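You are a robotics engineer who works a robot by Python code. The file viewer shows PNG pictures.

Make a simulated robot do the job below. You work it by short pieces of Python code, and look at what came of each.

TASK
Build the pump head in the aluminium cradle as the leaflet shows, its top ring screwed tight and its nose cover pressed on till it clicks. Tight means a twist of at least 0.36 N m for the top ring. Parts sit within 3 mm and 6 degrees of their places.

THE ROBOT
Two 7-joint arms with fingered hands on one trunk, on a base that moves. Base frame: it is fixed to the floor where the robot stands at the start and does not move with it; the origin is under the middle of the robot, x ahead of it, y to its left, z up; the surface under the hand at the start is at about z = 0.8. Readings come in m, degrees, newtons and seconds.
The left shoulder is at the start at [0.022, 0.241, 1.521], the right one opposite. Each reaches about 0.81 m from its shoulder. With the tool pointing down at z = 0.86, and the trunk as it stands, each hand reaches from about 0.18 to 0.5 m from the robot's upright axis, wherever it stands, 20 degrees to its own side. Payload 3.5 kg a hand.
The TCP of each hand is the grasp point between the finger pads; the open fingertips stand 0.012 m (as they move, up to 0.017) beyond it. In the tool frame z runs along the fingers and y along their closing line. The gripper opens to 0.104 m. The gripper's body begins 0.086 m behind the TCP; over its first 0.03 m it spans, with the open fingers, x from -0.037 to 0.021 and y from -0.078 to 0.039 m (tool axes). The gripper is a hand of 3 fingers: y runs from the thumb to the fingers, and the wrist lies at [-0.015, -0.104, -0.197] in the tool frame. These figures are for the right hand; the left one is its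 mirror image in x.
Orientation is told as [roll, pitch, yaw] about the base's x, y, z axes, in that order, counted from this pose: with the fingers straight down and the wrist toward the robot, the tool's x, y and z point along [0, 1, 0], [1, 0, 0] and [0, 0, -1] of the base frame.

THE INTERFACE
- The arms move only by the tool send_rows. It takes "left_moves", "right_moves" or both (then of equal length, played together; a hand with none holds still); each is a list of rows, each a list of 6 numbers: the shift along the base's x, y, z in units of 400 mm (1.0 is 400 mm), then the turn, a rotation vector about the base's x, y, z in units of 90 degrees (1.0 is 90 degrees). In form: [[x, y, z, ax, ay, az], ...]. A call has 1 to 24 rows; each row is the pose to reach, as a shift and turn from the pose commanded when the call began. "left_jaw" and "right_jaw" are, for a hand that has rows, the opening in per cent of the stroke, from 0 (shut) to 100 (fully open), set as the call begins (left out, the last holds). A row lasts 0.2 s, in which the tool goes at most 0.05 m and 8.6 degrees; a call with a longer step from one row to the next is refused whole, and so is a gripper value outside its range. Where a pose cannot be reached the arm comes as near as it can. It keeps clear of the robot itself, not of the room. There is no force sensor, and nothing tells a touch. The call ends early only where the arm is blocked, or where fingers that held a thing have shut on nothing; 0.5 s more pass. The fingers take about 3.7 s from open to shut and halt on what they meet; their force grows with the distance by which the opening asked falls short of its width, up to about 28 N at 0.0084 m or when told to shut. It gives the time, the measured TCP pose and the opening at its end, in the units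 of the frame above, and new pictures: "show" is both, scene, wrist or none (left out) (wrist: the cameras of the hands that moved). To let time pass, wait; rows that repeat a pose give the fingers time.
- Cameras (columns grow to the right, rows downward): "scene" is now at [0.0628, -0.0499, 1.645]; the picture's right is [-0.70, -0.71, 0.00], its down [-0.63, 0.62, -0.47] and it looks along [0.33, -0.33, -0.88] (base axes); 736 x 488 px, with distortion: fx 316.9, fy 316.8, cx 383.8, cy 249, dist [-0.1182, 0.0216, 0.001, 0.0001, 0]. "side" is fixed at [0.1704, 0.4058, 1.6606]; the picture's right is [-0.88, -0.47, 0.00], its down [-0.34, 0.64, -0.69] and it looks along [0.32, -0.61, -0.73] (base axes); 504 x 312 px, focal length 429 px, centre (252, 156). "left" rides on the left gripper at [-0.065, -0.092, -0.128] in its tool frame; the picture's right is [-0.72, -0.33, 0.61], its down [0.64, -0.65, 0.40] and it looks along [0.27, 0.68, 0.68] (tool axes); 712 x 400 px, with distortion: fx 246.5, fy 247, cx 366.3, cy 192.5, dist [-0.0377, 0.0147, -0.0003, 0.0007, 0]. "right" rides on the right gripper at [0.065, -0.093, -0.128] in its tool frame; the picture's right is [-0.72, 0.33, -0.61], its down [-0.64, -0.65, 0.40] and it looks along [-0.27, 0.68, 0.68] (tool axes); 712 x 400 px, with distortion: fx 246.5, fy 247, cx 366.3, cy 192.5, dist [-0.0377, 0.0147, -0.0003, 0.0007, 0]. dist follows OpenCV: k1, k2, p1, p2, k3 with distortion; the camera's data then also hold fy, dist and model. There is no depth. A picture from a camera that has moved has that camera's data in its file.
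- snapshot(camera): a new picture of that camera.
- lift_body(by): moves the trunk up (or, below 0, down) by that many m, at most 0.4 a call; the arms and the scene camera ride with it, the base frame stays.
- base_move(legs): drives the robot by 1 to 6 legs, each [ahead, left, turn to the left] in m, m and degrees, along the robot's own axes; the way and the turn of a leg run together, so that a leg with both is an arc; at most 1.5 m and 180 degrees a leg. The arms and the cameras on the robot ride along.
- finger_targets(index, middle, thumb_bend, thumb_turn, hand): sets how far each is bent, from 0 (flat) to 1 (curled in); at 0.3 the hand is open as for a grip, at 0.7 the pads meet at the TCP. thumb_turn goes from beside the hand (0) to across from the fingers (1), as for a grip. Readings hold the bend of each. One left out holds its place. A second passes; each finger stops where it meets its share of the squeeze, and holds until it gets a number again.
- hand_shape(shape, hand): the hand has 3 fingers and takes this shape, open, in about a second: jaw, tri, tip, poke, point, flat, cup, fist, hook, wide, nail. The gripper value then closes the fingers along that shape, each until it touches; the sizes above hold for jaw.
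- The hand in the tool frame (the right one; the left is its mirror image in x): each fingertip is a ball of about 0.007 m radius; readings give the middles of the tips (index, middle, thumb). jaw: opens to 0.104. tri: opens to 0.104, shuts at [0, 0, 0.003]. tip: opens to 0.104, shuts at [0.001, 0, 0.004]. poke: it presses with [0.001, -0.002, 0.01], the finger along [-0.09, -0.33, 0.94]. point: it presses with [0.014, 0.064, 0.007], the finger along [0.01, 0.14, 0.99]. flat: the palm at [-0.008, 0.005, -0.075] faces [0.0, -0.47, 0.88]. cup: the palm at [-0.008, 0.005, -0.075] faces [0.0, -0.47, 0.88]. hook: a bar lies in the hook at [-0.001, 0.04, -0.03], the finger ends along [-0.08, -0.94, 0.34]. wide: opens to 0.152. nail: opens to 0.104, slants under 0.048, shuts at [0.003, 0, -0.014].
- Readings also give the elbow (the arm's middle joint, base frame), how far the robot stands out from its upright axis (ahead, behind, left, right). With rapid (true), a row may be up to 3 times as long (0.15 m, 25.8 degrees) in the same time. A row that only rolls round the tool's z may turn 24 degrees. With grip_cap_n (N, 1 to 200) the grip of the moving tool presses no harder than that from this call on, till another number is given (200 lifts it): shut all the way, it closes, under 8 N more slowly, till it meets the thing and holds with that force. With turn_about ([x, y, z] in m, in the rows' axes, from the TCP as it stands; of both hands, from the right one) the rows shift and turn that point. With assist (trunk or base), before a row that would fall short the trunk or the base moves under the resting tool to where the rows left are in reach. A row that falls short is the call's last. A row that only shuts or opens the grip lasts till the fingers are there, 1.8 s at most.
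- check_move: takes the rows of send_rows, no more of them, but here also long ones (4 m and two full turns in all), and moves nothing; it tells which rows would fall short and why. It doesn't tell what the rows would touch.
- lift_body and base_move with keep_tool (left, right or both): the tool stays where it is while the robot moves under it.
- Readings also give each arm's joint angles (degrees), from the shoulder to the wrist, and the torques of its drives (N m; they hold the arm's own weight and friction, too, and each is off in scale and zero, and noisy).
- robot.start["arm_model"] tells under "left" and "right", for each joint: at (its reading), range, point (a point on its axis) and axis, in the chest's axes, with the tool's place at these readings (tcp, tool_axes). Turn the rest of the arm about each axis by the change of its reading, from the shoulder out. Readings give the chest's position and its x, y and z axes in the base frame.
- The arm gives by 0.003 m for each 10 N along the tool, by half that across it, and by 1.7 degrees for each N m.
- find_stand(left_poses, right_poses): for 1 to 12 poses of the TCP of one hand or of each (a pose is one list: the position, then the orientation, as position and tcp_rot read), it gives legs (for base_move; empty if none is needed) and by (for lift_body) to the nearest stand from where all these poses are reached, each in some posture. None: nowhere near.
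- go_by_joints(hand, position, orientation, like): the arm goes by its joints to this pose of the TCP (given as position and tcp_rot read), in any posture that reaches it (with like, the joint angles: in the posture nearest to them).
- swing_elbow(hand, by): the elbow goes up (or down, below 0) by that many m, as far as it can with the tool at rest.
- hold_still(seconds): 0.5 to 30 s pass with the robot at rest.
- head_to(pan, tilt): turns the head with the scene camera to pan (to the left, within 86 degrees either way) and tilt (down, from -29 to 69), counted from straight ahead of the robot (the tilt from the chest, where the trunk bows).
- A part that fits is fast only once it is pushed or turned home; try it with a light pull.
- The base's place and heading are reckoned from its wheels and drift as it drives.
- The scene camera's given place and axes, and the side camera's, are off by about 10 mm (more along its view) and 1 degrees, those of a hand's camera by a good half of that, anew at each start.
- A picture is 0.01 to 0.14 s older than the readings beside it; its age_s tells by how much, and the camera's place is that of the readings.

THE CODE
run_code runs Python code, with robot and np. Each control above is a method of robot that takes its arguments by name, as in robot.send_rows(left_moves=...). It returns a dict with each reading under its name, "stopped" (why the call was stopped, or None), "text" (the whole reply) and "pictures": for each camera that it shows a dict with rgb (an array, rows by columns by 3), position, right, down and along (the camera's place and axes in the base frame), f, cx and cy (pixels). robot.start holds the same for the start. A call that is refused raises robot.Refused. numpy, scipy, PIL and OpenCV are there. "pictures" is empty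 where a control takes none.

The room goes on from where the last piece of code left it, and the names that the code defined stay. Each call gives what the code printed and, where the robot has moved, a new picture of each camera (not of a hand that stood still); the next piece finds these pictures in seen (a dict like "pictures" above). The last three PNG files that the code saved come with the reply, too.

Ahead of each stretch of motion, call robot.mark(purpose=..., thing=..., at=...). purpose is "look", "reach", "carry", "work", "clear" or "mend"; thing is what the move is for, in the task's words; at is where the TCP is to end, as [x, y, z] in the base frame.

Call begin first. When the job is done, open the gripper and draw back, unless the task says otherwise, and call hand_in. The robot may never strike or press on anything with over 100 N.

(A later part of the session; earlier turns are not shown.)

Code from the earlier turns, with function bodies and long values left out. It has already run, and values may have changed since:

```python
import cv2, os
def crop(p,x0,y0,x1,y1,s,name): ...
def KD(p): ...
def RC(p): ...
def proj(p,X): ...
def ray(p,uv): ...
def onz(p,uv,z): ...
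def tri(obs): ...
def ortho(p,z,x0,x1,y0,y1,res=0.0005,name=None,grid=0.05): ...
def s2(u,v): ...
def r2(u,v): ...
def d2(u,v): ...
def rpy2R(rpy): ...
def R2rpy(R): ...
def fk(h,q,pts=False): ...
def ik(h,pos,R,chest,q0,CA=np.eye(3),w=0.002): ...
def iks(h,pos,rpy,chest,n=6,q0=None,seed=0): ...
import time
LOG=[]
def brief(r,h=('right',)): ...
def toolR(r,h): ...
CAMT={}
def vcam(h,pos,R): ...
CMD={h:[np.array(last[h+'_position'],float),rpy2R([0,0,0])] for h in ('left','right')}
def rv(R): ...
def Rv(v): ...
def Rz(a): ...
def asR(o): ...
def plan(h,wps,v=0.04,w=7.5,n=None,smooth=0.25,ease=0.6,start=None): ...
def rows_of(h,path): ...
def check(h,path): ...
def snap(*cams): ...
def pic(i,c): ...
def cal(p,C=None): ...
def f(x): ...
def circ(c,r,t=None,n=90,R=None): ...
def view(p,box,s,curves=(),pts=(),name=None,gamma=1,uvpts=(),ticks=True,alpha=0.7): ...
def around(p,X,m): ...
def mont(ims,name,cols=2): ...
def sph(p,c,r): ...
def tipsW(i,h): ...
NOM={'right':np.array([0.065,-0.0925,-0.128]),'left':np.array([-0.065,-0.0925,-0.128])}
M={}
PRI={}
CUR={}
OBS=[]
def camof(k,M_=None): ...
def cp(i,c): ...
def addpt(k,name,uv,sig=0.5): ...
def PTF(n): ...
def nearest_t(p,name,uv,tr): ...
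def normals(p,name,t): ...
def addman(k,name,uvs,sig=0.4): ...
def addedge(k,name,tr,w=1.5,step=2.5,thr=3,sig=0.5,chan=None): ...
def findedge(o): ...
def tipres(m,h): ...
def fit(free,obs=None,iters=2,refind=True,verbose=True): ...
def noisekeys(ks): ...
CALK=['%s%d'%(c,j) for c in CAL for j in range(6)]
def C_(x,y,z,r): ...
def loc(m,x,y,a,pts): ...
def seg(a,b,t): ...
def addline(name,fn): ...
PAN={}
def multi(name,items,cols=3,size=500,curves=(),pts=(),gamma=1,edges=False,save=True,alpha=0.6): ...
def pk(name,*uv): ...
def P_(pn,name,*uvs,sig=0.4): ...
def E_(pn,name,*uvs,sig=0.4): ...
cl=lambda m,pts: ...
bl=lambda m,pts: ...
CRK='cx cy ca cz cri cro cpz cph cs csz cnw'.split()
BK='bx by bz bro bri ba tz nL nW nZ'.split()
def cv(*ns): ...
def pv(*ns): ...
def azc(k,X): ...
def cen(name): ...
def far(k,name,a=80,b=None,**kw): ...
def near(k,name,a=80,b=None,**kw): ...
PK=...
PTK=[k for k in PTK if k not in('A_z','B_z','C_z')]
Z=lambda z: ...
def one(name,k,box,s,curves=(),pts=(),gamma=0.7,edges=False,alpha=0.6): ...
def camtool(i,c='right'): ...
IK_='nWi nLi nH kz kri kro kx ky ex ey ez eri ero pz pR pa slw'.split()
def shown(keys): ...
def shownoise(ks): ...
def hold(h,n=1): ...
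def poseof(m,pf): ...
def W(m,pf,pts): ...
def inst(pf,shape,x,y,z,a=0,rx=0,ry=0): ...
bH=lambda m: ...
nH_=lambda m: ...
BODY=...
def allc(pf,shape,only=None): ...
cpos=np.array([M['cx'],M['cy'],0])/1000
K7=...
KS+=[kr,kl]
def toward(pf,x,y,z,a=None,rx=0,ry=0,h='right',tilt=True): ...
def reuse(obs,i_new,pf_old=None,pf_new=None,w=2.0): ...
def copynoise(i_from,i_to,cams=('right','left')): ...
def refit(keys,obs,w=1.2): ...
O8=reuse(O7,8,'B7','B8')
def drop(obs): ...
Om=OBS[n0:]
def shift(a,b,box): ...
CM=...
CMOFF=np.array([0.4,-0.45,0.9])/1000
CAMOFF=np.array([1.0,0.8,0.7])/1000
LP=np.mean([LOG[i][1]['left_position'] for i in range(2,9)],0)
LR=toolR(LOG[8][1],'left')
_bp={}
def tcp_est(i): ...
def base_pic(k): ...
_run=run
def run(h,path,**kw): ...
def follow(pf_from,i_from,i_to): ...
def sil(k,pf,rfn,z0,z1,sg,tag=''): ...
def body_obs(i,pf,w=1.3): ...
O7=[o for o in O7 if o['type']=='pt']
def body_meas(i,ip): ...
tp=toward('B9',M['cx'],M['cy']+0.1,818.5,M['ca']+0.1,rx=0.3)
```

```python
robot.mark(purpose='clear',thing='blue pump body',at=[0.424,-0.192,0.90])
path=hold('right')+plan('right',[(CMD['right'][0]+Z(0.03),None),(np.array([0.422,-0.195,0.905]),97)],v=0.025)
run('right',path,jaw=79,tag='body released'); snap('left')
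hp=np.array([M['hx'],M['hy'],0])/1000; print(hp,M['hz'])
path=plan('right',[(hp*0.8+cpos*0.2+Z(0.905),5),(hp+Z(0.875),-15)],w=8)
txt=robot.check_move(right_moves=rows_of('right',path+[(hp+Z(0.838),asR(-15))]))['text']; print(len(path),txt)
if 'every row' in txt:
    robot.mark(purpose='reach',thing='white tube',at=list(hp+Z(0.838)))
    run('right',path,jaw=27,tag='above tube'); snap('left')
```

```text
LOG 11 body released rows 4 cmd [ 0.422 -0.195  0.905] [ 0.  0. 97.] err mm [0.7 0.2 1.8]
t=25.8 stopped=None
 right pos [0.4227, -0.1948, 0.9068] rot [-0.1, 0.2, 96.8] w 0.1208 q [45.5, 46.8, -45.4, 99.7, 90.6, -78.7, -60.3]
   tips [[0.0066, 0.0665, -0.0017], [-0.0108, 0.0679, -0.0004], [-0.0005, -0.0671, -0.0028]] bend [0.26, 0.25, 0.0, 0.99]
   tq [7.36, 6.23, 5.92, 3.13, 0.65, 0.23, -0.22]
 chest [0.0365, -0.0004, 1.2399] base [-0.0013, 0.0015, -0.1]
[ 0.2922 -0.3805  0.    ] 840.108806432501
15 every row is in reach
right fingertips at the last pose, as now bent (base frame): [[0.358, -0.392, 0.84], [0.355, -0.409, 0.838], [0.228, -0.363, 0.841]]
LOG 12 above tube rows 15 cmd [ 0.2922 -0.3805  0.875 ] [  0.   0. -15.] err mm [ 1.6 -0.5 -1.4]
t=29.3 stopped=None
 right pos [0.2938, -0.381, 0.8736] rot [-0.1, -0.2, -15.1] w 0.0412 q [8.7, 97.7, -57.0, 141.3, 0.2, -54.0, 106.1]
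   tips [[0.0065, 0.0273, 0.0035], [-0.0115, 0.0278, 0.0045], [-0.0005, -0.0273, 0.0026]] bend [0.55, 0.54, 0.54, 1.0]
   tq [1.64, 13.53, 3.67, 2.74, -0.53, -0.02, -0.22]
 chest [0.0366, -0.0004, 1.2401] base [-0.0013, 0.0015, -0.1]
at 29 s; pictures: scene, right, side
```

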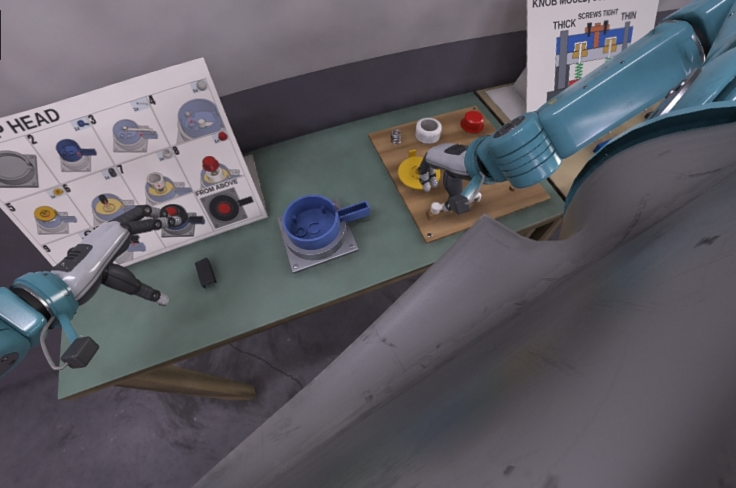

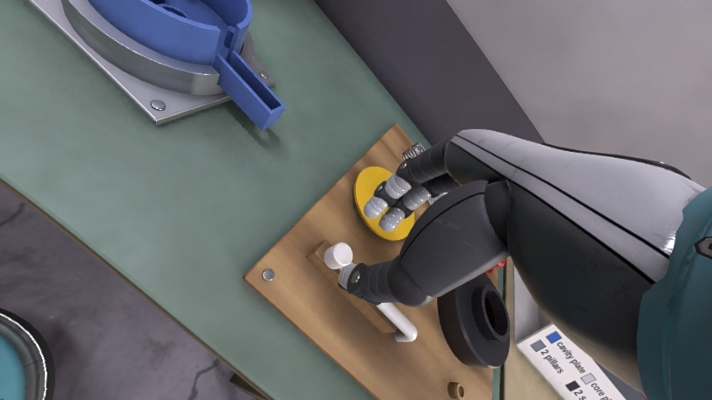

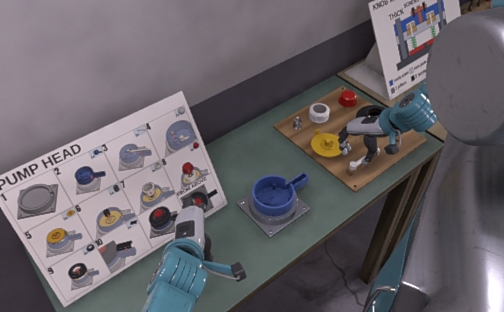

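```python
M.update(hh=14,tzc=6,trr=5.5,tL=100,nzr=4,nzb=-10)
TUBE=dict(top=('c',lambda m:(0,0,m['hh'],m['hr'])),bot=('c',lambda m:(0,0,0,m['hr'])),noz=('c',lambda m:(m['tL'],0,m['nzb'],m['nzr'])))
def rodsil(k,pf,name,afn,bfn,rfn,sg):
    nm='%s%s%d%s%d'%(pf,name,k[0],k[1],sg); o=camof(k)['position']
    def fn(m):
        a,b=W(m,pf,[afn(m),bfn(m)]); u=(b-a)/np.linalg.norm(b-a); c=o-a; c=c-u*(c@u); d=np.linalg.norm(c); c/=d; r=rfn(m)/1000
        off=r*(c*r/d+sg*np.cross(u,c)*np.sqrt(1-(r/d)**2)); return a+off,b+off
    addline(nm,fn); return nm
def ballsil(k,name,cfn,rfn):
    nm='%s%d%s'%(name,k[0],k[1]); o=camof(k)['position']; pp=camof(k)
    def fn(m,t):
        c=cfn(m); d=c-o; d=d/np.linalg.norm(d); a=pp['right']-d*(pp['right']@d); a/=np.linalg.norm(a); b=np.cross(d,a)
        return circ(c,rfn(m)/1000,t,R=np.c_[a,b,d])
    CUR[nm]=fn; return nm
def tube_sils(k,pf):
    return [rodsil(k,pf,'rod',lambda m:[12,0,m['tzc']],lambda m:[m['tL'],0,m['tzc']],lambda m:m['trr'],sg) for sg in(1,-1)]+[ballsil(k,pf+'end',lambda m:W(m,pf,[[m['tL'],0,m['tzc']]])[0],lambda m:m['trr'])]
KT=inst('T0',TUBE,M['hx'],M['hy'],M['hz']-14,M['ta'])
def multi2(name,items,cols=3,size=500,gamma=1,edges=False,alpha=0.5):
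    ims=[]; pan=[]
    for k,X,mg,cs,ps in items:
        p=camof(k); b=around(p,X,mg) if len(X)==3 else (X[0]-mg,X[1]-mg,X[0]+mg,X[1]+mg); s=size/2/mg
        uv=[u for o in OBS if o['k']==k for u in o['uv']] if edges else ()
        im=view(p,b,s,[cv(c)[0] if isinstance(c,str) else c for c in cs],[pv(c)[0] if isinstance(c,str) else c for c in ps],gamma=gamma,uvpts=uv,alpha=alpha); o=np.zeros((size,size,3),np.uint8); hh,ww=min(size,im.shape[0]),min(size,im.shape[1]); o[:hh,:ww]=im[:hh,:ww]
        cv2.putText(o,'%d %s'%k,(size-80,size-8),0,0.45,(255,255,255),1)
        ims.append(o); pan.append((k,int(round(b[0])),int(round(b[1])),s))
    PAN[name]=(pan,cols,size); mont(ims,name+'.png',cols)
tm=W(M,'T0',[[50,0,0]])[0]
multi2('a',[(k,X,mg,['T0top','T0bot','T0noz']+tube_sils(k,'T0'),[]) for k,X,mg in [((12,'right'),tm,62.5),((1,'left'),tm,35.7),((2,'left'),tm,35.7),((11,'scene'),tm,35.7),((2,'side'),tm,25),((0,'right'),[0.285,-0.395,0.83],35.7)]],alpha=0.4)
KB=inst('BB',BODY,M['B10x'],M['B10y'],M['B10z'],M['B10a'])
multi2('b',[((12,'right'),(200,100),120,['BBout','BBinn','BBnol','BBnor','cout'],['snr','sfr','nr']),((12,'right'),(350,220),120,['ydisc'],['A','B','s1']+list(tipsW(12,'right')))],cols=2,size=840,gamma=0.7)
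```

```text
at 29 s; pictures: a.png, b.png
```

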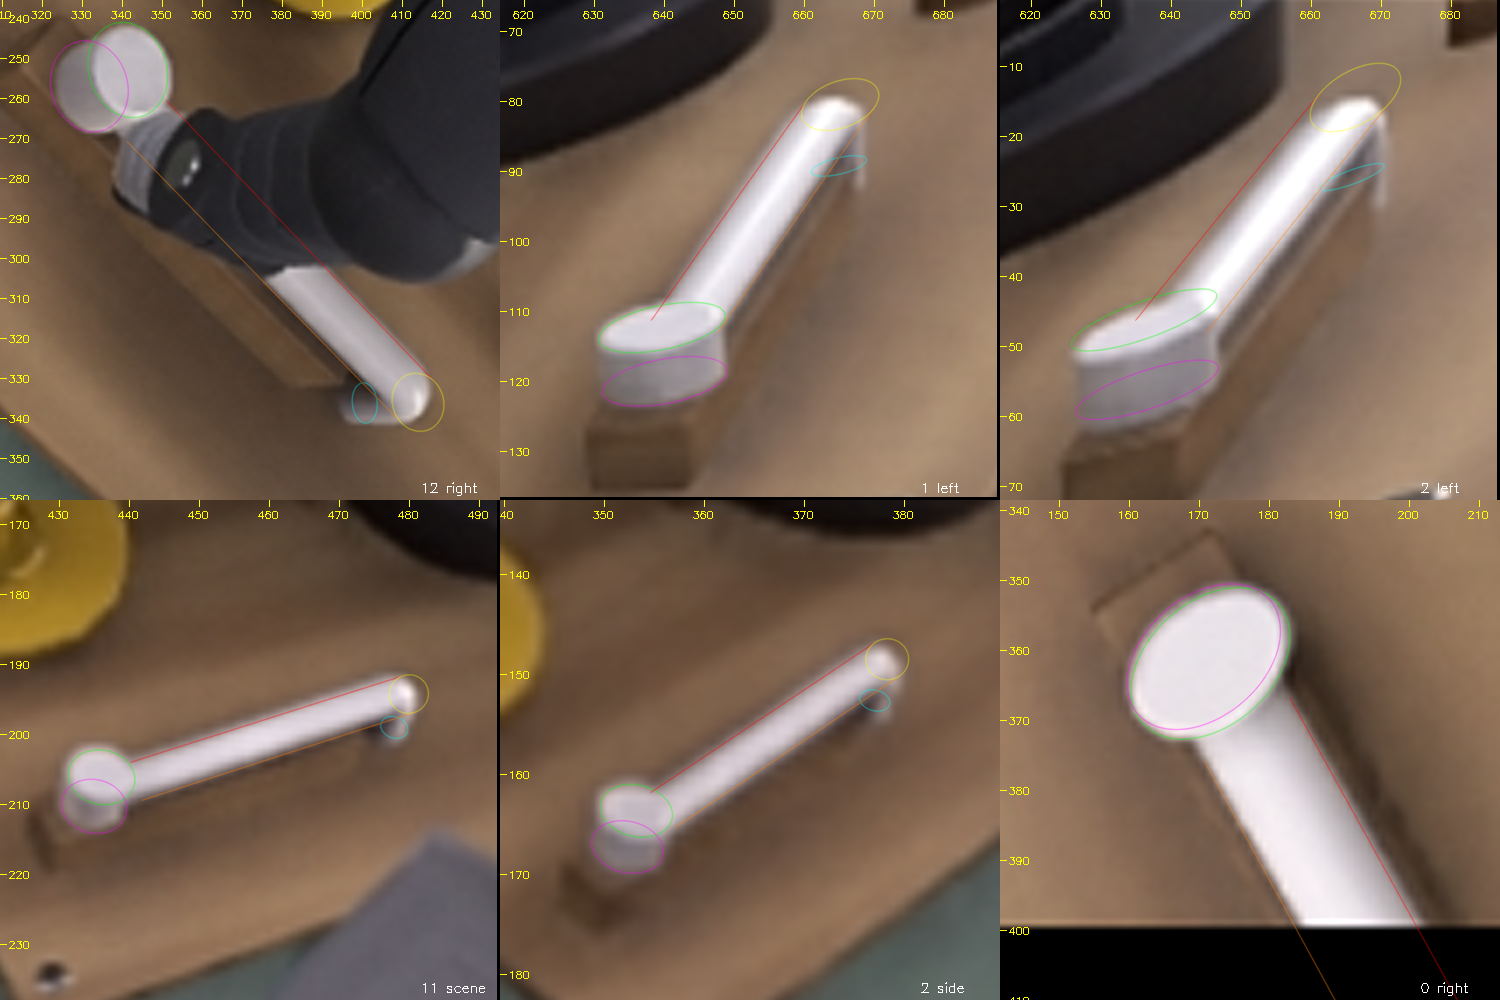

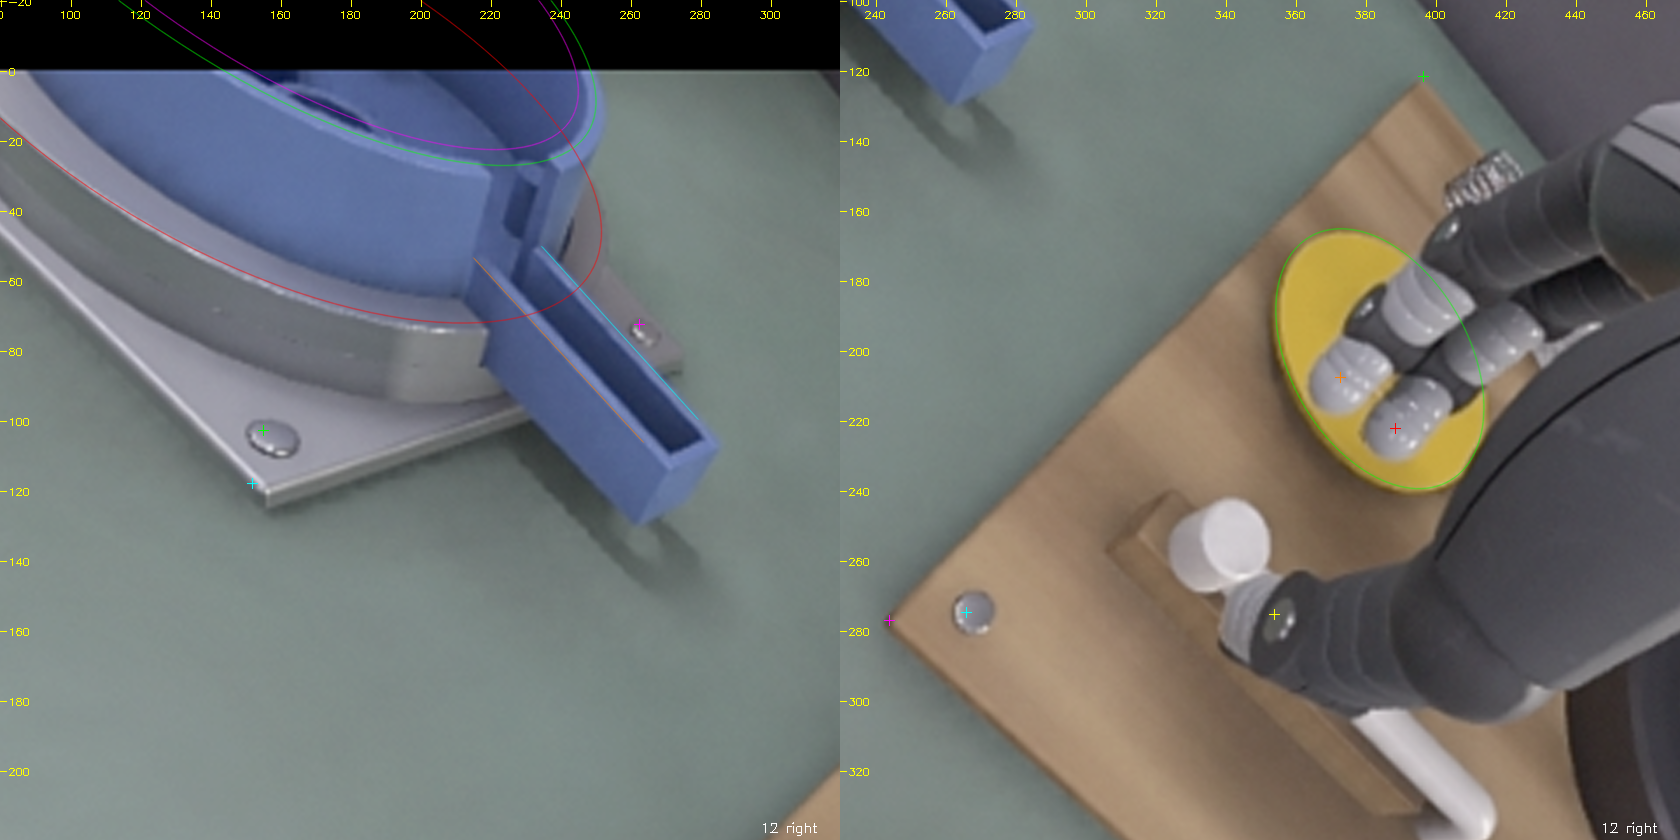

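```python
n0=len(OBS); k=(12,'right')
P_('b','snr',(273,439)); P_('b','sfr',(644,332)); P_('b','nr',(267,491)); P_('b','s1',(974,612)); P_('b','B',(889,622),sig=0.7); P_('b','A',(1424,84),sig=0.7)
E_('b','cout',(100,200),(300,303),(440,331)); E_('b','ydisc',(1340,231),(1279,310),(1330,440),(1420,489))
fit(noisekeys([k]),OBS[n0:],verbose=False)
near(k,'ydisc',110,90,w=1.2); addedge(k,'cout',(185,232),w=1.2,step=6)
for kk in [(12,'right'),(1,'left'),(2,'left'),(11,'scene'),(2,'side'),(0,'right')]: tube_sils(kk,'T0')
E_('a','T0top',(130,24),(173,78),(140,116),(91,65)); E_('a','T0bot',(53,80),(98,134),(640,406),(700,393),(1130,430),(1190,410))
E_('a','T0rod12right1',(330,267),(420,365)); E_('a','T0rod12right-1',(268,281),(360,375)); E_('a','T0end12right',(430,395),(420,419)); E_('a','T0noz',(341,405),(352,423),(864,187),(1383,205),(394,741))
E_('a','T0rod1left1',(670,300),(800,115)); E_('a','T0end1left',(838,95),(862,110)); E_('a','T0rod2left1',(1160,298),(1310,115)); E_('a','T0end2left',(1360,96),(1382,110))
E_('a','T0rod11scene1',(140,760),(390,680)); E_('a','T0rod11scene-1',(150,797),(370,722)); E_('a','T0end11scene',(420,695)); E_('a','T0rod0right1',(1290,700),(1424,922)); E_('a','T0rod0right-1',(1195,745),(1303,922))
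E_('a','T0top',(1129,680),(1235,583),(1290,635),(1180,738),(597,338),(660,308),(725,315),(650,352))
KS+=[(8,'right'),(8,'left'),(9,'right'),(9,'left'),(10,'right'),(10,'left'),k,(11,'scene')]
for n,a in(('cout',70),): near((11,'scene'),n,a)
addedge((11,'scene'),'ydisc',(0,360),w=1.2,step=4)
TS='hh tzc trr tL nzb'.split(); PRI['nzr']=(4,0.3)
NKall=noisekeys(KS)
for kk in KS:
    if kk[1]=='right':
        for j in range(6): PRI['n%d%s%d'%(kk[0],kk[1],j)]=(0,0.8 if j<3 else 0.15)
t=time.time()
BI=[pf+s for pf in('B7','B8','B9','B10') for s in('x','y','z','a','rx','ry')]
fit(CALK+CRK+BK+PTK+PK+IK_+BI+KT[:4]+TS+NKall,iters=2,verbose=False,refind=False); shown(CALK[:12]+CRK+BK+IK_+KT+TS+['hr','dz']+BI[-6:]); shownoise(KS); print(time.time()-t)
```

```text
left0=-1.1 left1=-2.6 left2=-5.5 left3=-0.2 left4=0.2 left5=-0.7 right0=-5.0 right1=2.7 right2=-0.8 right3=-0.6 right4=-0.2 right5=0.4 cx=428.3 cy=-188.7 ca=-112.9 cz=830.4 cri=50.6 cro=59.8 cpz=805.4 cph=63.9 cs=55.0 csz=807.3 cnw=10.9 cfz=818.3 bx=555.3 by=-358.8 bz=843.0 bro=49.8 bri=45.9 ba=74.8 tz=800.1 nL=110.9 nW=9.3 nZ=822.9 nWi=6.7 nLi=108.0 nH=91.9 kz=6.3 kri=10.0 kro=13.0 kx=0.3 ky=-0.3 ex=-25.7 ey=0.1 ez=7.9 eri=8.5 ero=10.4 pz=17.8 pR=41.1 pa=135.9 slw=9.0 T0x=292.1 T0y=-380.7 T0z=825.0 T0a=-113.9 T0rx=0.0 T0ry=0.0 hh=14.9 tzc=6.9 trr=-5.4 tL=107.4 nzb=-17.1 hr=9.2 dz=806.7 B10x=428.1 B10y=-188.0 B10z=819.4 B10a=-112.5 B10rx=0.2 B10ry=0.3
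(0, 'right') [ 0.28  0.08  0.14  0.13 -0.12  0.18]
(2, 'right') [ 0.43 -0.44  0.01  0.06 -0.07  0.04]
(0, 'left') [-0.03  0.21 -0.05  0.03 -0.02 -0.01]
(1, 'left') [-0.19 -0.51  0.59 -0.   -0.01  0.02]
(2, 'left') [-0.47 -0.91 -0.14 -0.04  0.05 -0.09]
(2, 'scene') [ 0.06  0.24  0.15  0.02 -0.04 -0.04]
(0, 'scene') [-0.05  0.01 -0.22 -0.04  0.02  0.02]
(3, 'right') [-0.07  0.47 -0.18 -0.01 -0.04 -0.03]
(7, 'right') [-0.74  0.68  0.73 -0.02  0.03  0.01]
(7, 'left') [-0.05  0.16 -0.37  0.02  0.02 -0.  ]
(8, 'right') [ 0.94  0.17 -0.23 -0.05  0.1   0.08]
(8, 'left') [ 0.16  0.34 -0.09 -0.02  0.   -0.  ]
(9, 'right') [-0.5   0.26 -0.08 -0.    0.01 -0.01]
(9, 'left') [0.3  0.21 0.14 0.   0.   0.02]
(10, 'right') [-0.72  0.19  0.16 -0.05  0.04 -0.06]
(10, 'left') [ 0.13  0.3  -0.32 -0.02 -0.02  0.01]
(12, 'right') [-0.24 -0.34 -0.87 -0.04  0.08 -0.16]
(11, 'scene') [-0.02 -0.22  0.48  0.05 -0.04 -0.02]
11.35428762435913
at 29 s; pictures: none, as the robot has not moved
```

```python
def rodsil(k,pf,name,afn,bfn,rfn,sg):
    nm='%s%s%d%s%d'%(pf,name,k[0],k[1],sg); o=camof(k)['position']
    def fn(m):
        a,b=W(m,pf,[afn(m),bfn(m)]); u=(b-a)/np.linalg.norm(b-a); c=o-a; c=c-u*(c@u); d=np.linalg.norm(c); c/=d; r=rfn(m)/1000
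        off=r*(c*r/d-sg*np.cross(u,c)*np.sqrt(1-(r/d)**2)); return a+off,b+off
    addline(nm,fn); return nm
for kk in [(12,'right'),(1,'left'),(2,'left'),(11,'scene'),(2,'side'),(0,'right')]: tube_sils(kk,'T0')
M.update(trr=5.4,tL=97)
fit(KT[:4]+TS+['hr'],[o for o in OBS if o['name'][:2]=='T0'],iters=3)
multi2('a',[(k,X,mg,['T0top','T0bot','T0noz']+tube_sils(k,'T0'),[]) for k,X,mg in [((12,'right'),tm,62.5),((1,'left'),tm,35.7),((11,'scene'),tm,35.7)]],alpha=0.4,size=560)
multi2('b',[((12,'left'),[0.293,-0.381,0.87],50,[sph(cp(12,'left'),t,0.007) for t in tipsW(12,'right')],[]),((11,'left'),[0.425,-0.19,0.87],80,['BBout','BBinn'],[])],cols=2,size=750,gamma=0.7)
```

```text
T0x=292.18(0.13) T0y=-380.81(0.20) T0z=824.97(0.41) T0a=-113.13(0.21) hh=14.75(0.51) tzc=4.44(0.63) trr=5.23(0.12) tL=99.25(0.70) nzb=-14.98(0.95) hr=9.30(0.11)
12ri:T0top n4 0.01/0.24 | 12ri:T0bot n2 0.03/0.04 | 1le:T0bot n2 0.62/0.62 | 2le:T0bot n2 -0.30/0.30 | 12ri:T0rod12right1 n2 0.52/0.63 | 12ri:T0rod12right-1 n2 0.15/0.27 | 12ri:T0end12right n2 -0.90/0.95 | 12ri:T0noz n2 -1.21/1.21 | 1le:T0noz n1 -1.44/1.44 | 2le:T0noz n1 -1.33/1.33 | 11sc:T0noz n1 -0.11/0.11 | 1le:T0rod1left1 n2 -0.16/0.35 | 1le:T0end1left n2 -0.23/0.23 | 2le:T0rod2left1 n2 1.04/1.04 | 2le:T0end2left n2 -0.69/0.69 | 11sc:T0rod11scene1 n2 -0.05/0.24 | 11sc:T0rod11scene-1 n2 0.10/0.10 | 11sc:T0end11scene n1 0.39/0.39 | 0ri:T0rod0right1 n2 0.23/0.30 | 0ri:T0rod0right-1 n2 -0.46/0.46 | 0ri:T0top n4 -0.10/0.12 | 1le:T0top n4 0.08/0.10
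at 29 s; pictures: a.png, b.png
```

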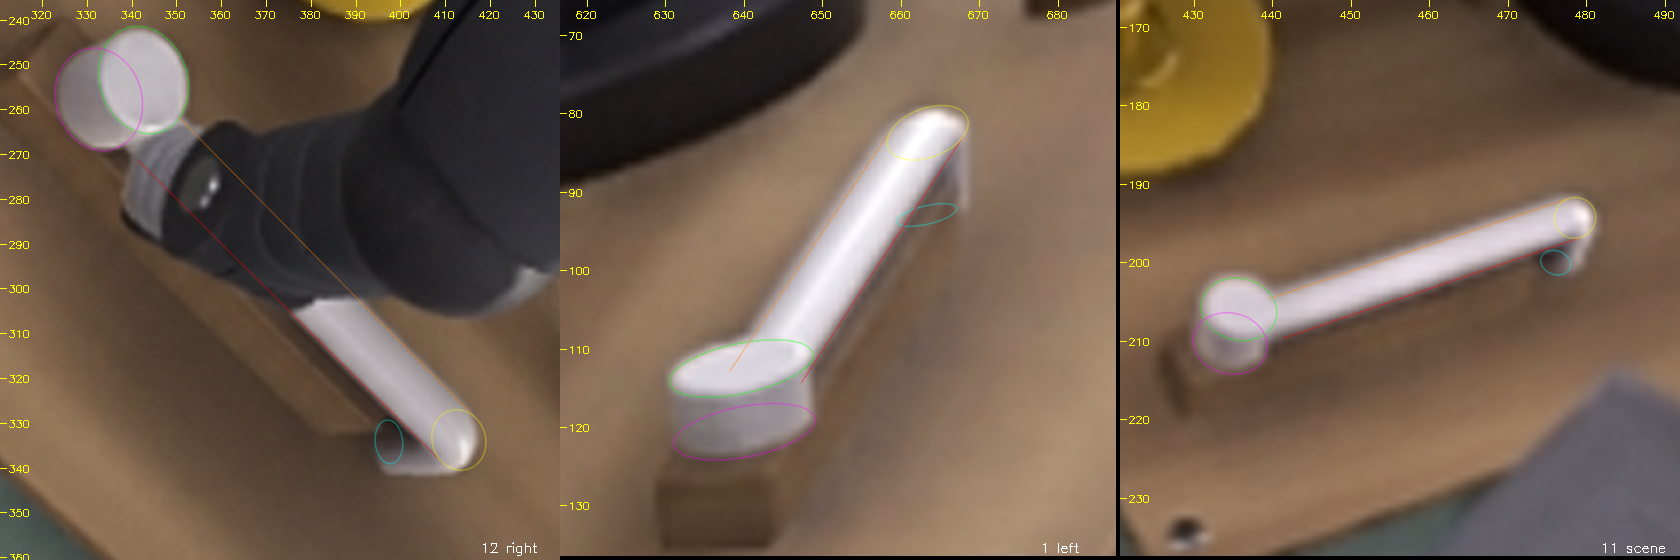

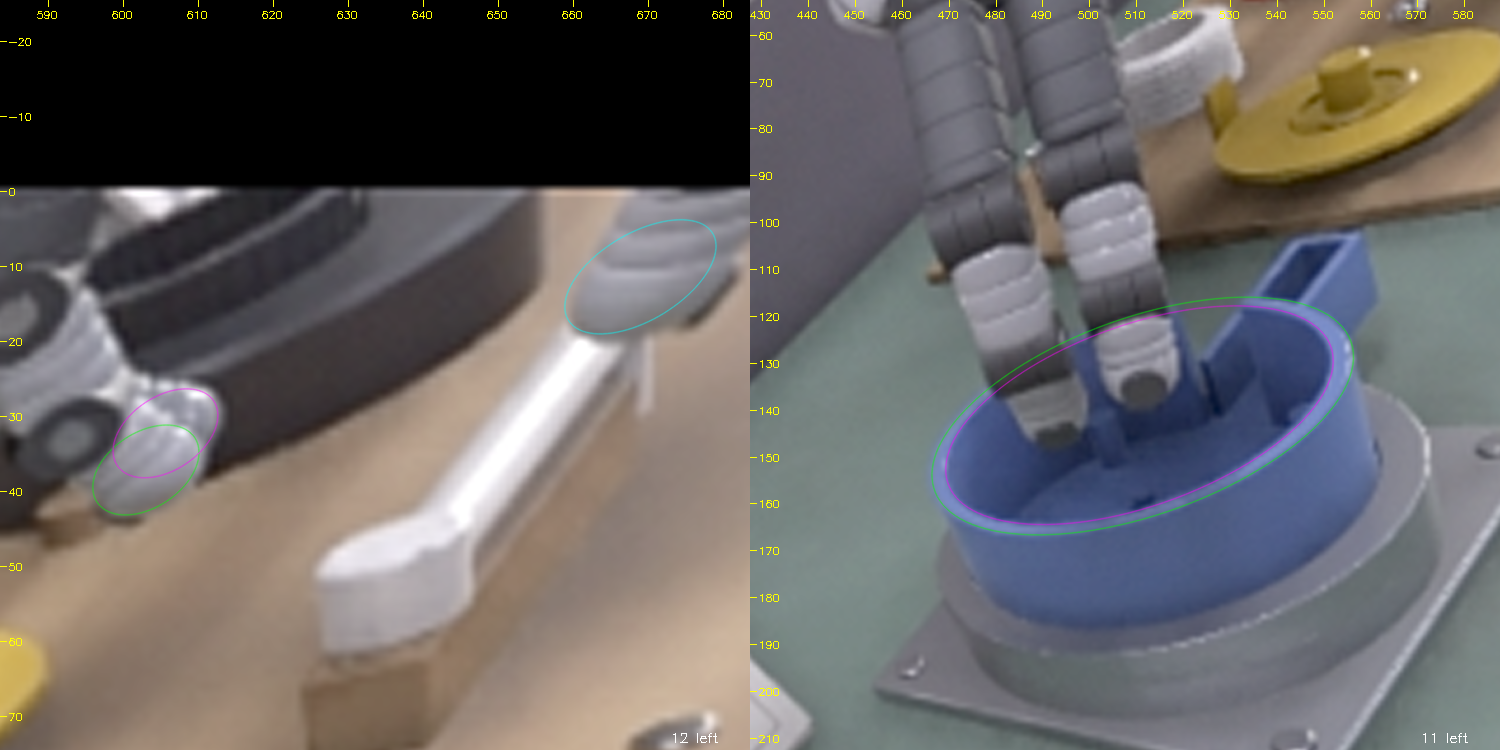

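```python
def tcp_true(i):
    k=(i,'right'); p=camof(k); m={kk:M[kk] for kk in CALK}; q=camof(k,m); t,R=tcp_est(i)
    D=RC(p).T@RC(q); return p['position']+D@(t-q['position']),D@R
def goto_true(i,pos,o):
    t,R=tcp_true(i); return (np.array(pos)+CMD['right'][0]-t,asR(o))
print(tcp_true(12)[0],CMD['right'][0])
Rg=asR(-15); g=np.array([M['T0x'],M['T0y'],838.5])/1000+Rg@[0.0018,-0.0005,0]
tp=goto_true(12,g,-15); print(g,tp[0])
run('right',plan('right',[tp],v=0.016),jaw=22,tag='at tube',show='wrist'); snap('left')
k=(13,'right')
multi2('a',[(k,(355,240),60,['T0top','T0bot']+[sph(camof(k),t,0.007) for t in tipsW(13,'right')],['s1']),((13,'left'),[0.293,-0.381,0.84],42,['T0top']+[sph(cp(13,'left'),t,0.007) for t in tipsW(13,'right')],[])],cols=2,size=720,gamma=0.8)
```

```text
[ 0.2931 -0.38    0.874 ] [ 0.2922 -0.3805  0.875 ]
[ 0.2922 -0.3789  0.8385] [ 0.2913 -0.3794  0.8395]
LOG 13 at tube rows 4 cmd [ 0.2913 -0.3794  0.8395] [  0.   0. -15.] err mm [ 0.4 -0.5 -0.2]
t=30.6 stopped=None
 right pos [0.2917, -0.3799, 0.8393] rot [-0.2, -0.1, -14.9] w 0.0334 q [6.9, 91.4, -58.6, 136.1, -4.2, -54.2, 105.6]
   tips [[0.0059, 0.0246, 0.0034], [-0.0115, 0.0236, 0.0044], [-0.0005, -0.0254, 0.0031]] bend [0.57, 0.57, 0.57, 1.0]
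   tq [1.66, 13.05, 3.74, 3.12, -0.58, -0.09, -0.17]
 chest [0.0366, -0.0004, 1.2401] base [-0.0013, 0.0015, -0.1]
at 31 s; pictures: scene, right, side, a.png
```

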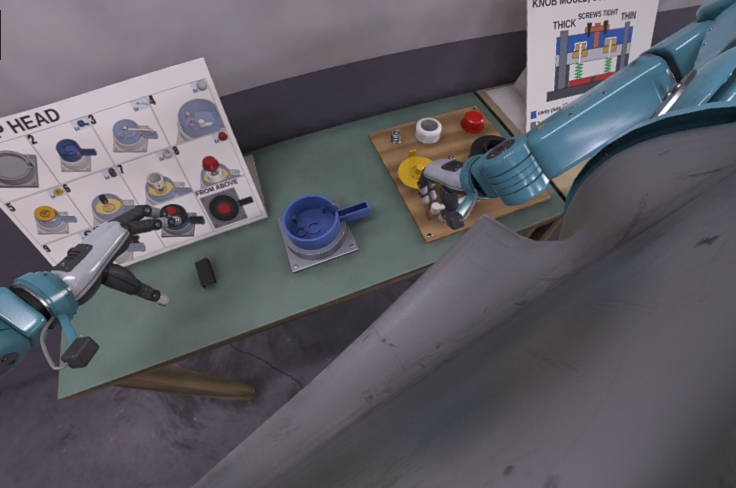

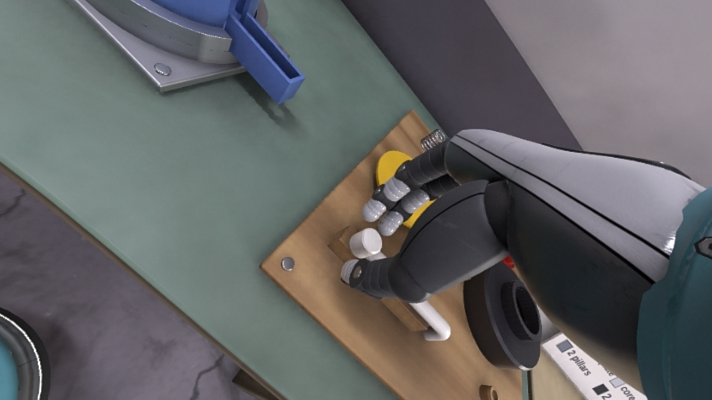

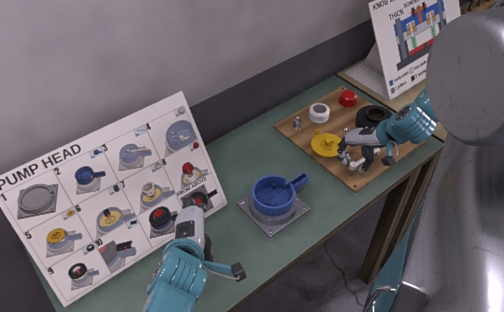

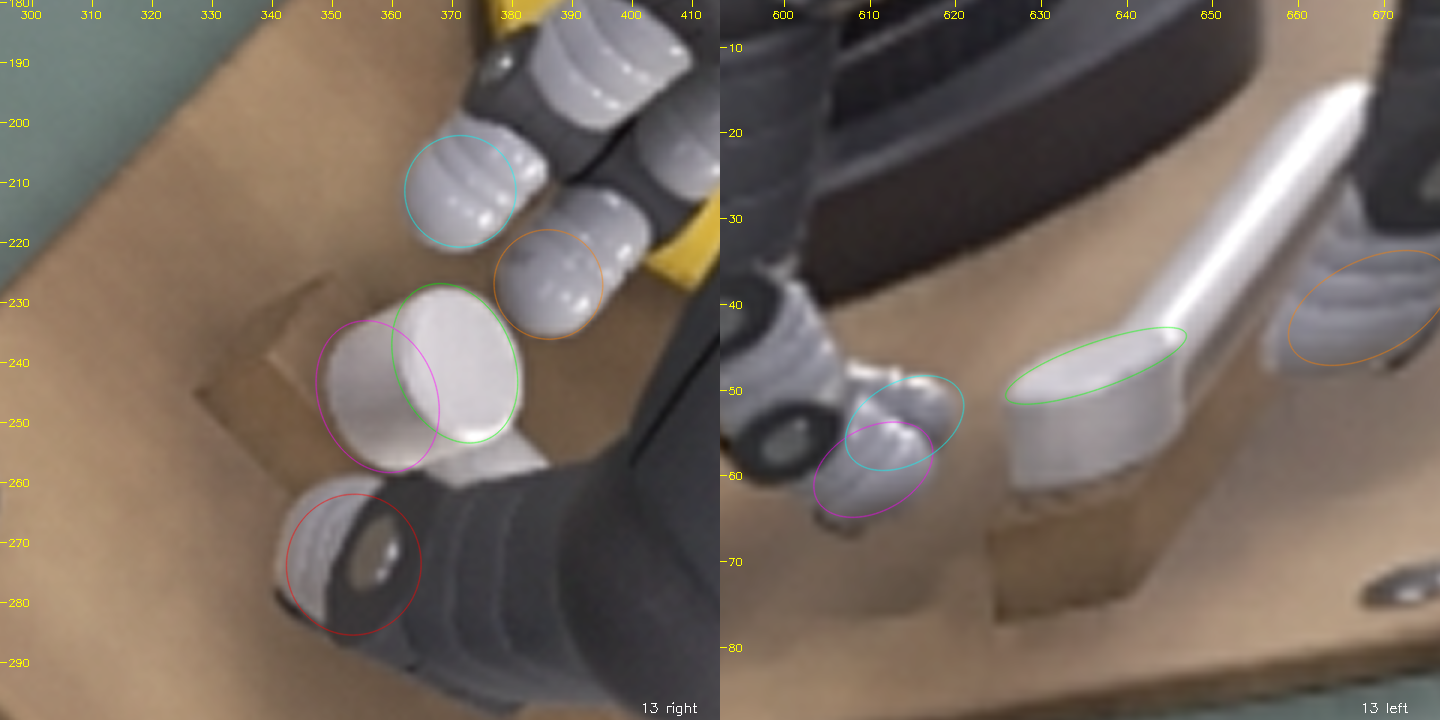

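```python
run('right',hold('right'),jaw=0,grip_cap_n=10,tag='grip tube',show='wrist'); snap('left')
k=(14,'right')
multi2('a',[(k,(390,270),90,['T0top','T0bot']+tube_sils(k,'T0'),['s1']),((14,'left'),[0.293,-0.381,0.84],42,['T0top'],[])],cols=2,size=720,gamma=0.8)
```

```text
LOG 14 grip tube rows 1 cmd [ 0.2913 -0.3794  0.8395] [  0.   0. -15.] err mm [ 0.5 -0.6  0.1]
t=32.5 stopped=None
 right pos [0.2918, -0.38, 0.8396] rot [-0.2, -0.1, -14.9] w 0.0091 q [6.9, 91.4, -58.5, 136.2, -4.2, -54.2, 105.6]
   tips [[0.0068, 0.0109, 0.0053], [-0.011, 0.0101, 0.0039], [0.0002, -0.0145, 0.0035]] bend [0.66, 0.68, 0.65, 1.0]
   tq [1.96, 13.37, 3.61, 3.38, -0.51, -0.06, -0.19]
 chest [0.0366, -0.0004, 1.2401] base [-0.0013, 0.0015, -0.1]
at 32 s; pictures: scene, right, side, a.png
```

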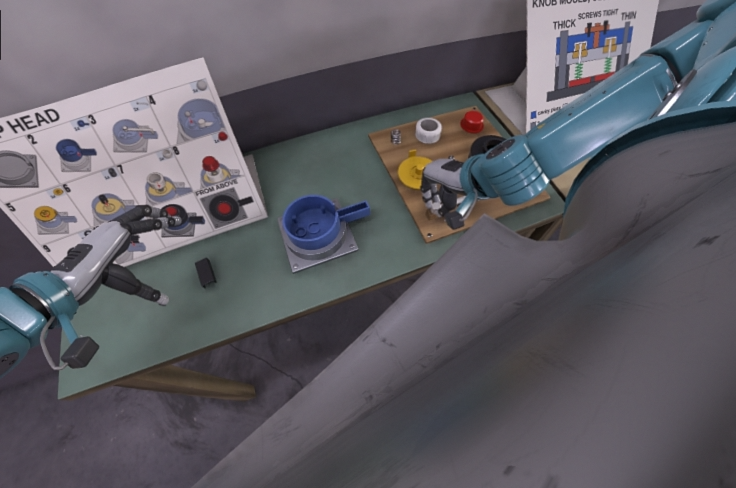

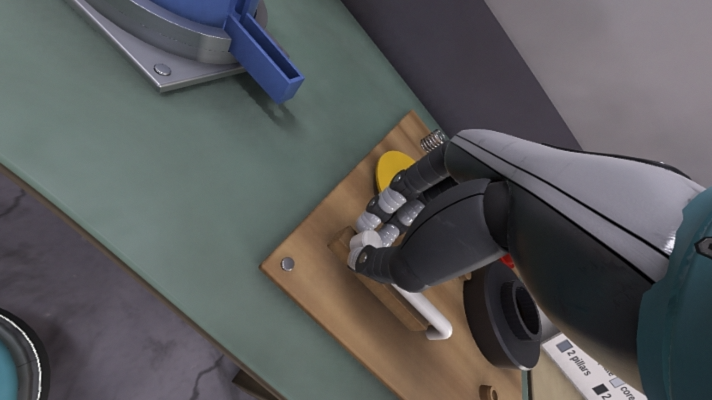

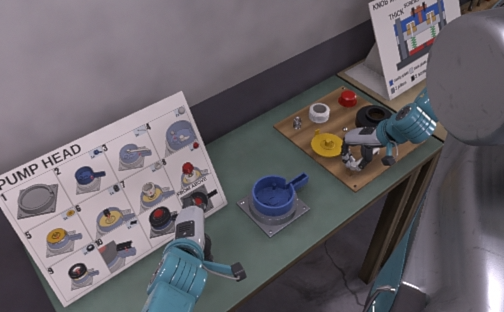

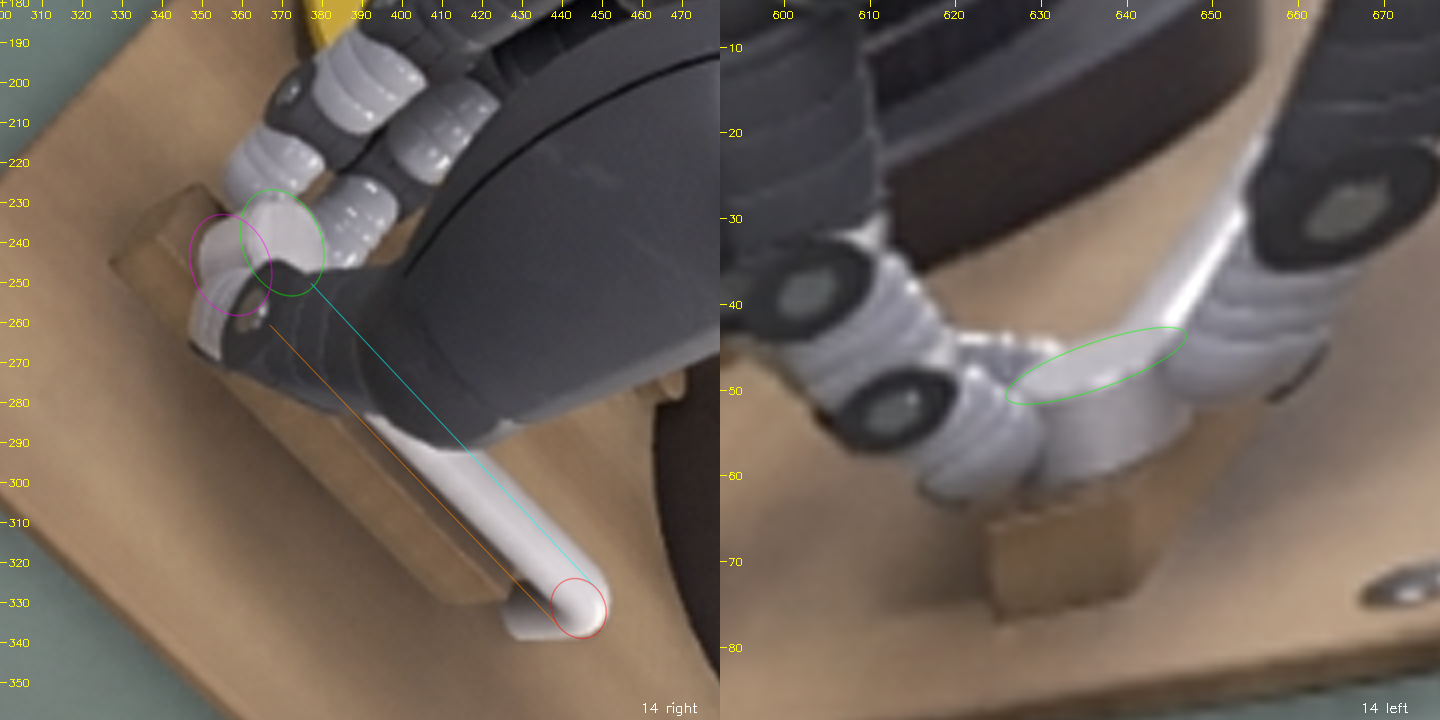

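```python
def in_tool_plane(k,i,uv,xt):
    t,R=tcp_est(i); p=camof(k); d=ray(p,uv)@R; o=R.T@(p['position']-t); return (o+d*((xt-o[0])/d[:,0])[:,None])*1000
k,u=pk('a',(805,290),(895,408),(975,440),(1345,205),(780,375),(1420,250)); print(in_tool_plane(k,14,u,0.012).round(1))
for s in('x','y','z','a'): M['BB'+s]=M['B10'+s]
bb=np.array([M['BBx'],M['BBy'],M['BBz']])/1000
robot.mark(purpose='carry',thing='white tube',at=list(bb+Z(0.017)))
c0=CMD['right'][0].copy()
run('right',plan('right',[(c0+Z(0.012),None,0.007),(c0+Z(0.04),None)],v=0.018),tag='lift tube',show='wrist'); snap('left')
KT15=inst('T15',TUBE,*follow('T0',13,15)); k=(15,'right')
multi2('a',[(k,(390,270),90,['T15top','T15bot']+tube_sils(k,'T15'),['s1'])],cols=1,size=720,gamma=0.8)
```

```text
[[ 12.   28.6 -30.6]
 [ 12.   19.9  -7.3]
 [ 12.   11.4   1.7]
 [ 12.  -24.6 -16.9]
 [ 12.   32.6 -18.4]
 [ 12.  -31.   -7.2]]
LOG 15 lift tube rows 5 cmd [ 0.2913 -0.3794  0.8795] [  0.   0. -15.] err mm [ 1.6  0.8 -0.6]
t=34.0 stopped=None
 right pos [0.2929, -0.3786, 0.8789] rot [-0.2, -0.1, -15.0] w 0.01 q [8.9, 98.5, -56.6, 142.2, 1.0, -54.2, 106.0]
   tips [[0.006, 0.0108, 0.0039], [-0.011, 0.0101, 0.0039], [-0.0001, -0.0141, 0.0023]] bend [0.66, 0.68, 0.65, 1.0]
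   tq [2.04, 13.21, 3.83, 2.6, -0.5, -0.06, -0.21]
 chest [0.0366, -0.0004, 1.2401] base [-0.0013, 0.0015, -0.1]
at 34 s; pictures: scene, right, side, a.png
```

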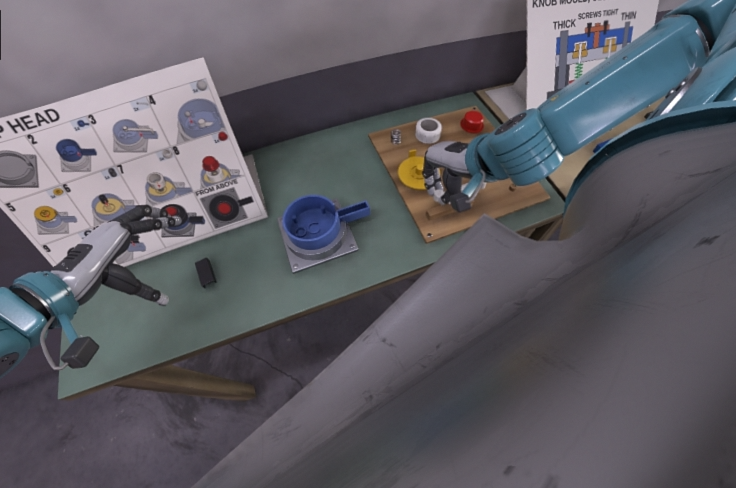

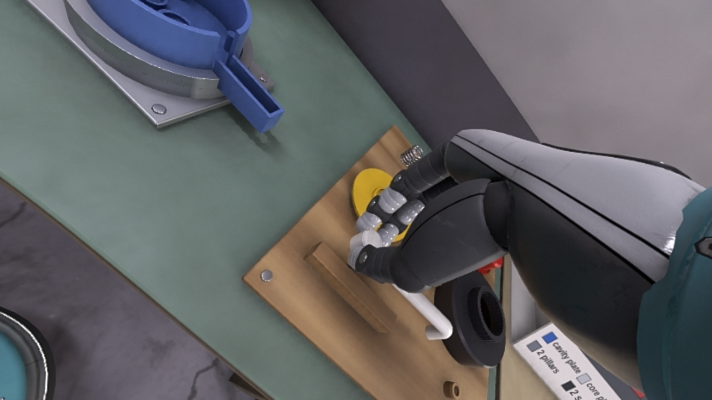

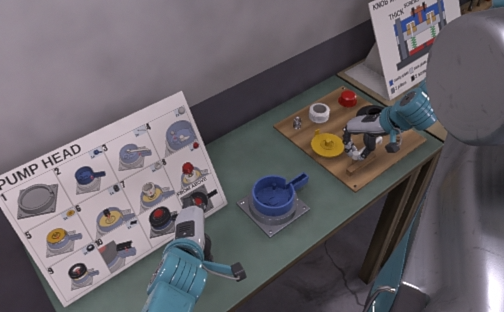

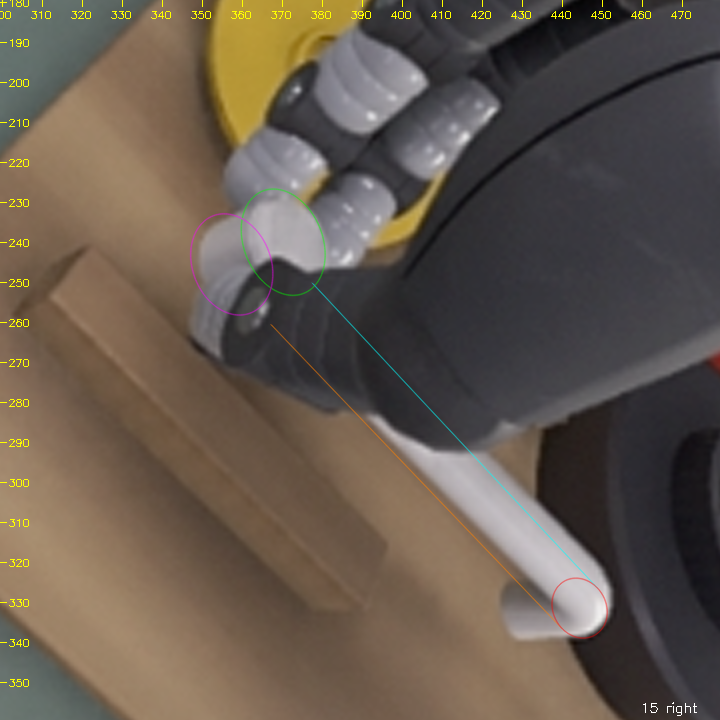

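```python
M['T15a']+=1.3
tp=toward('T15',M['BBx'],M['BBy'],867,M['BBa'],tilt=False)
c0=CMD['right'][0].copy()
mid=c0*0.3+tp[0]*0.7; mid[2]=0.898
run('right',plan('right',[(mid,tp[1]),(tp[0]+Z(0.012),tp[1]),(tp[0],tp[1],0.012)],v=0.035,smooth=0.15),tag='tube above body'); snap('left')
def tube_view(i,pf,name='a',alpha=0.35):
    kr,kl,ks=(i,'right'),(i,'left'),(i,'scene')
    multi2(name,[(kr,(365,270),105,[pf+'top',pf+'bot']+tube_sils(kr,pf)+['BBout','BBinn','BBnil','BBnir','BBnend','BBkin','cout'],['snr','snl','sfl']),(kl,(520,135),60,[pf+'top',pf+'bot']+tube_sils(kl,pf)+['BBout','BBinn','BBnil','BBnir','cout'],['BBsl1','BBsl2'])],cols=2,size=840,gamma=0.7,alpha=alpha)
KT16=inst('T16',TUBE,*follow('T15',15,16)); copynoise(10,16,('left',)); tube_view(16,'T16')
```

```text
LOG 16 tube above body rows 9 cmd [ 0.4268 -0.1878  0.8822] [  0.    0.  -15.6] err mm [-0.7 -0.6  0.4]
t=36.3 stopped=None
 right pos [0.4261, -0.1884, 0.8826] rot [-0.3, 0.0, -15.4] w 0.01 q [35.0, 40.0, -55.4, 125.8, 10.9, -96.2, 74.8]
   tips [[0.006, 0.0108, 0.0039], [-0.011, 0.0101, 0.0039], [-0.0001, -0.0141, 0.0023]] bend [0.66, 0.68, 0.65, 1.0]
   tq [5.75, 5.02, 4.87, 4.8, -0.73, 0.27, -0.15]
 chest [0.0366, -0.0004, 1.24] base [-0.0013, 0.0015, -0.1]
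at 36 s; pictures: scene, right, side, a.png
```

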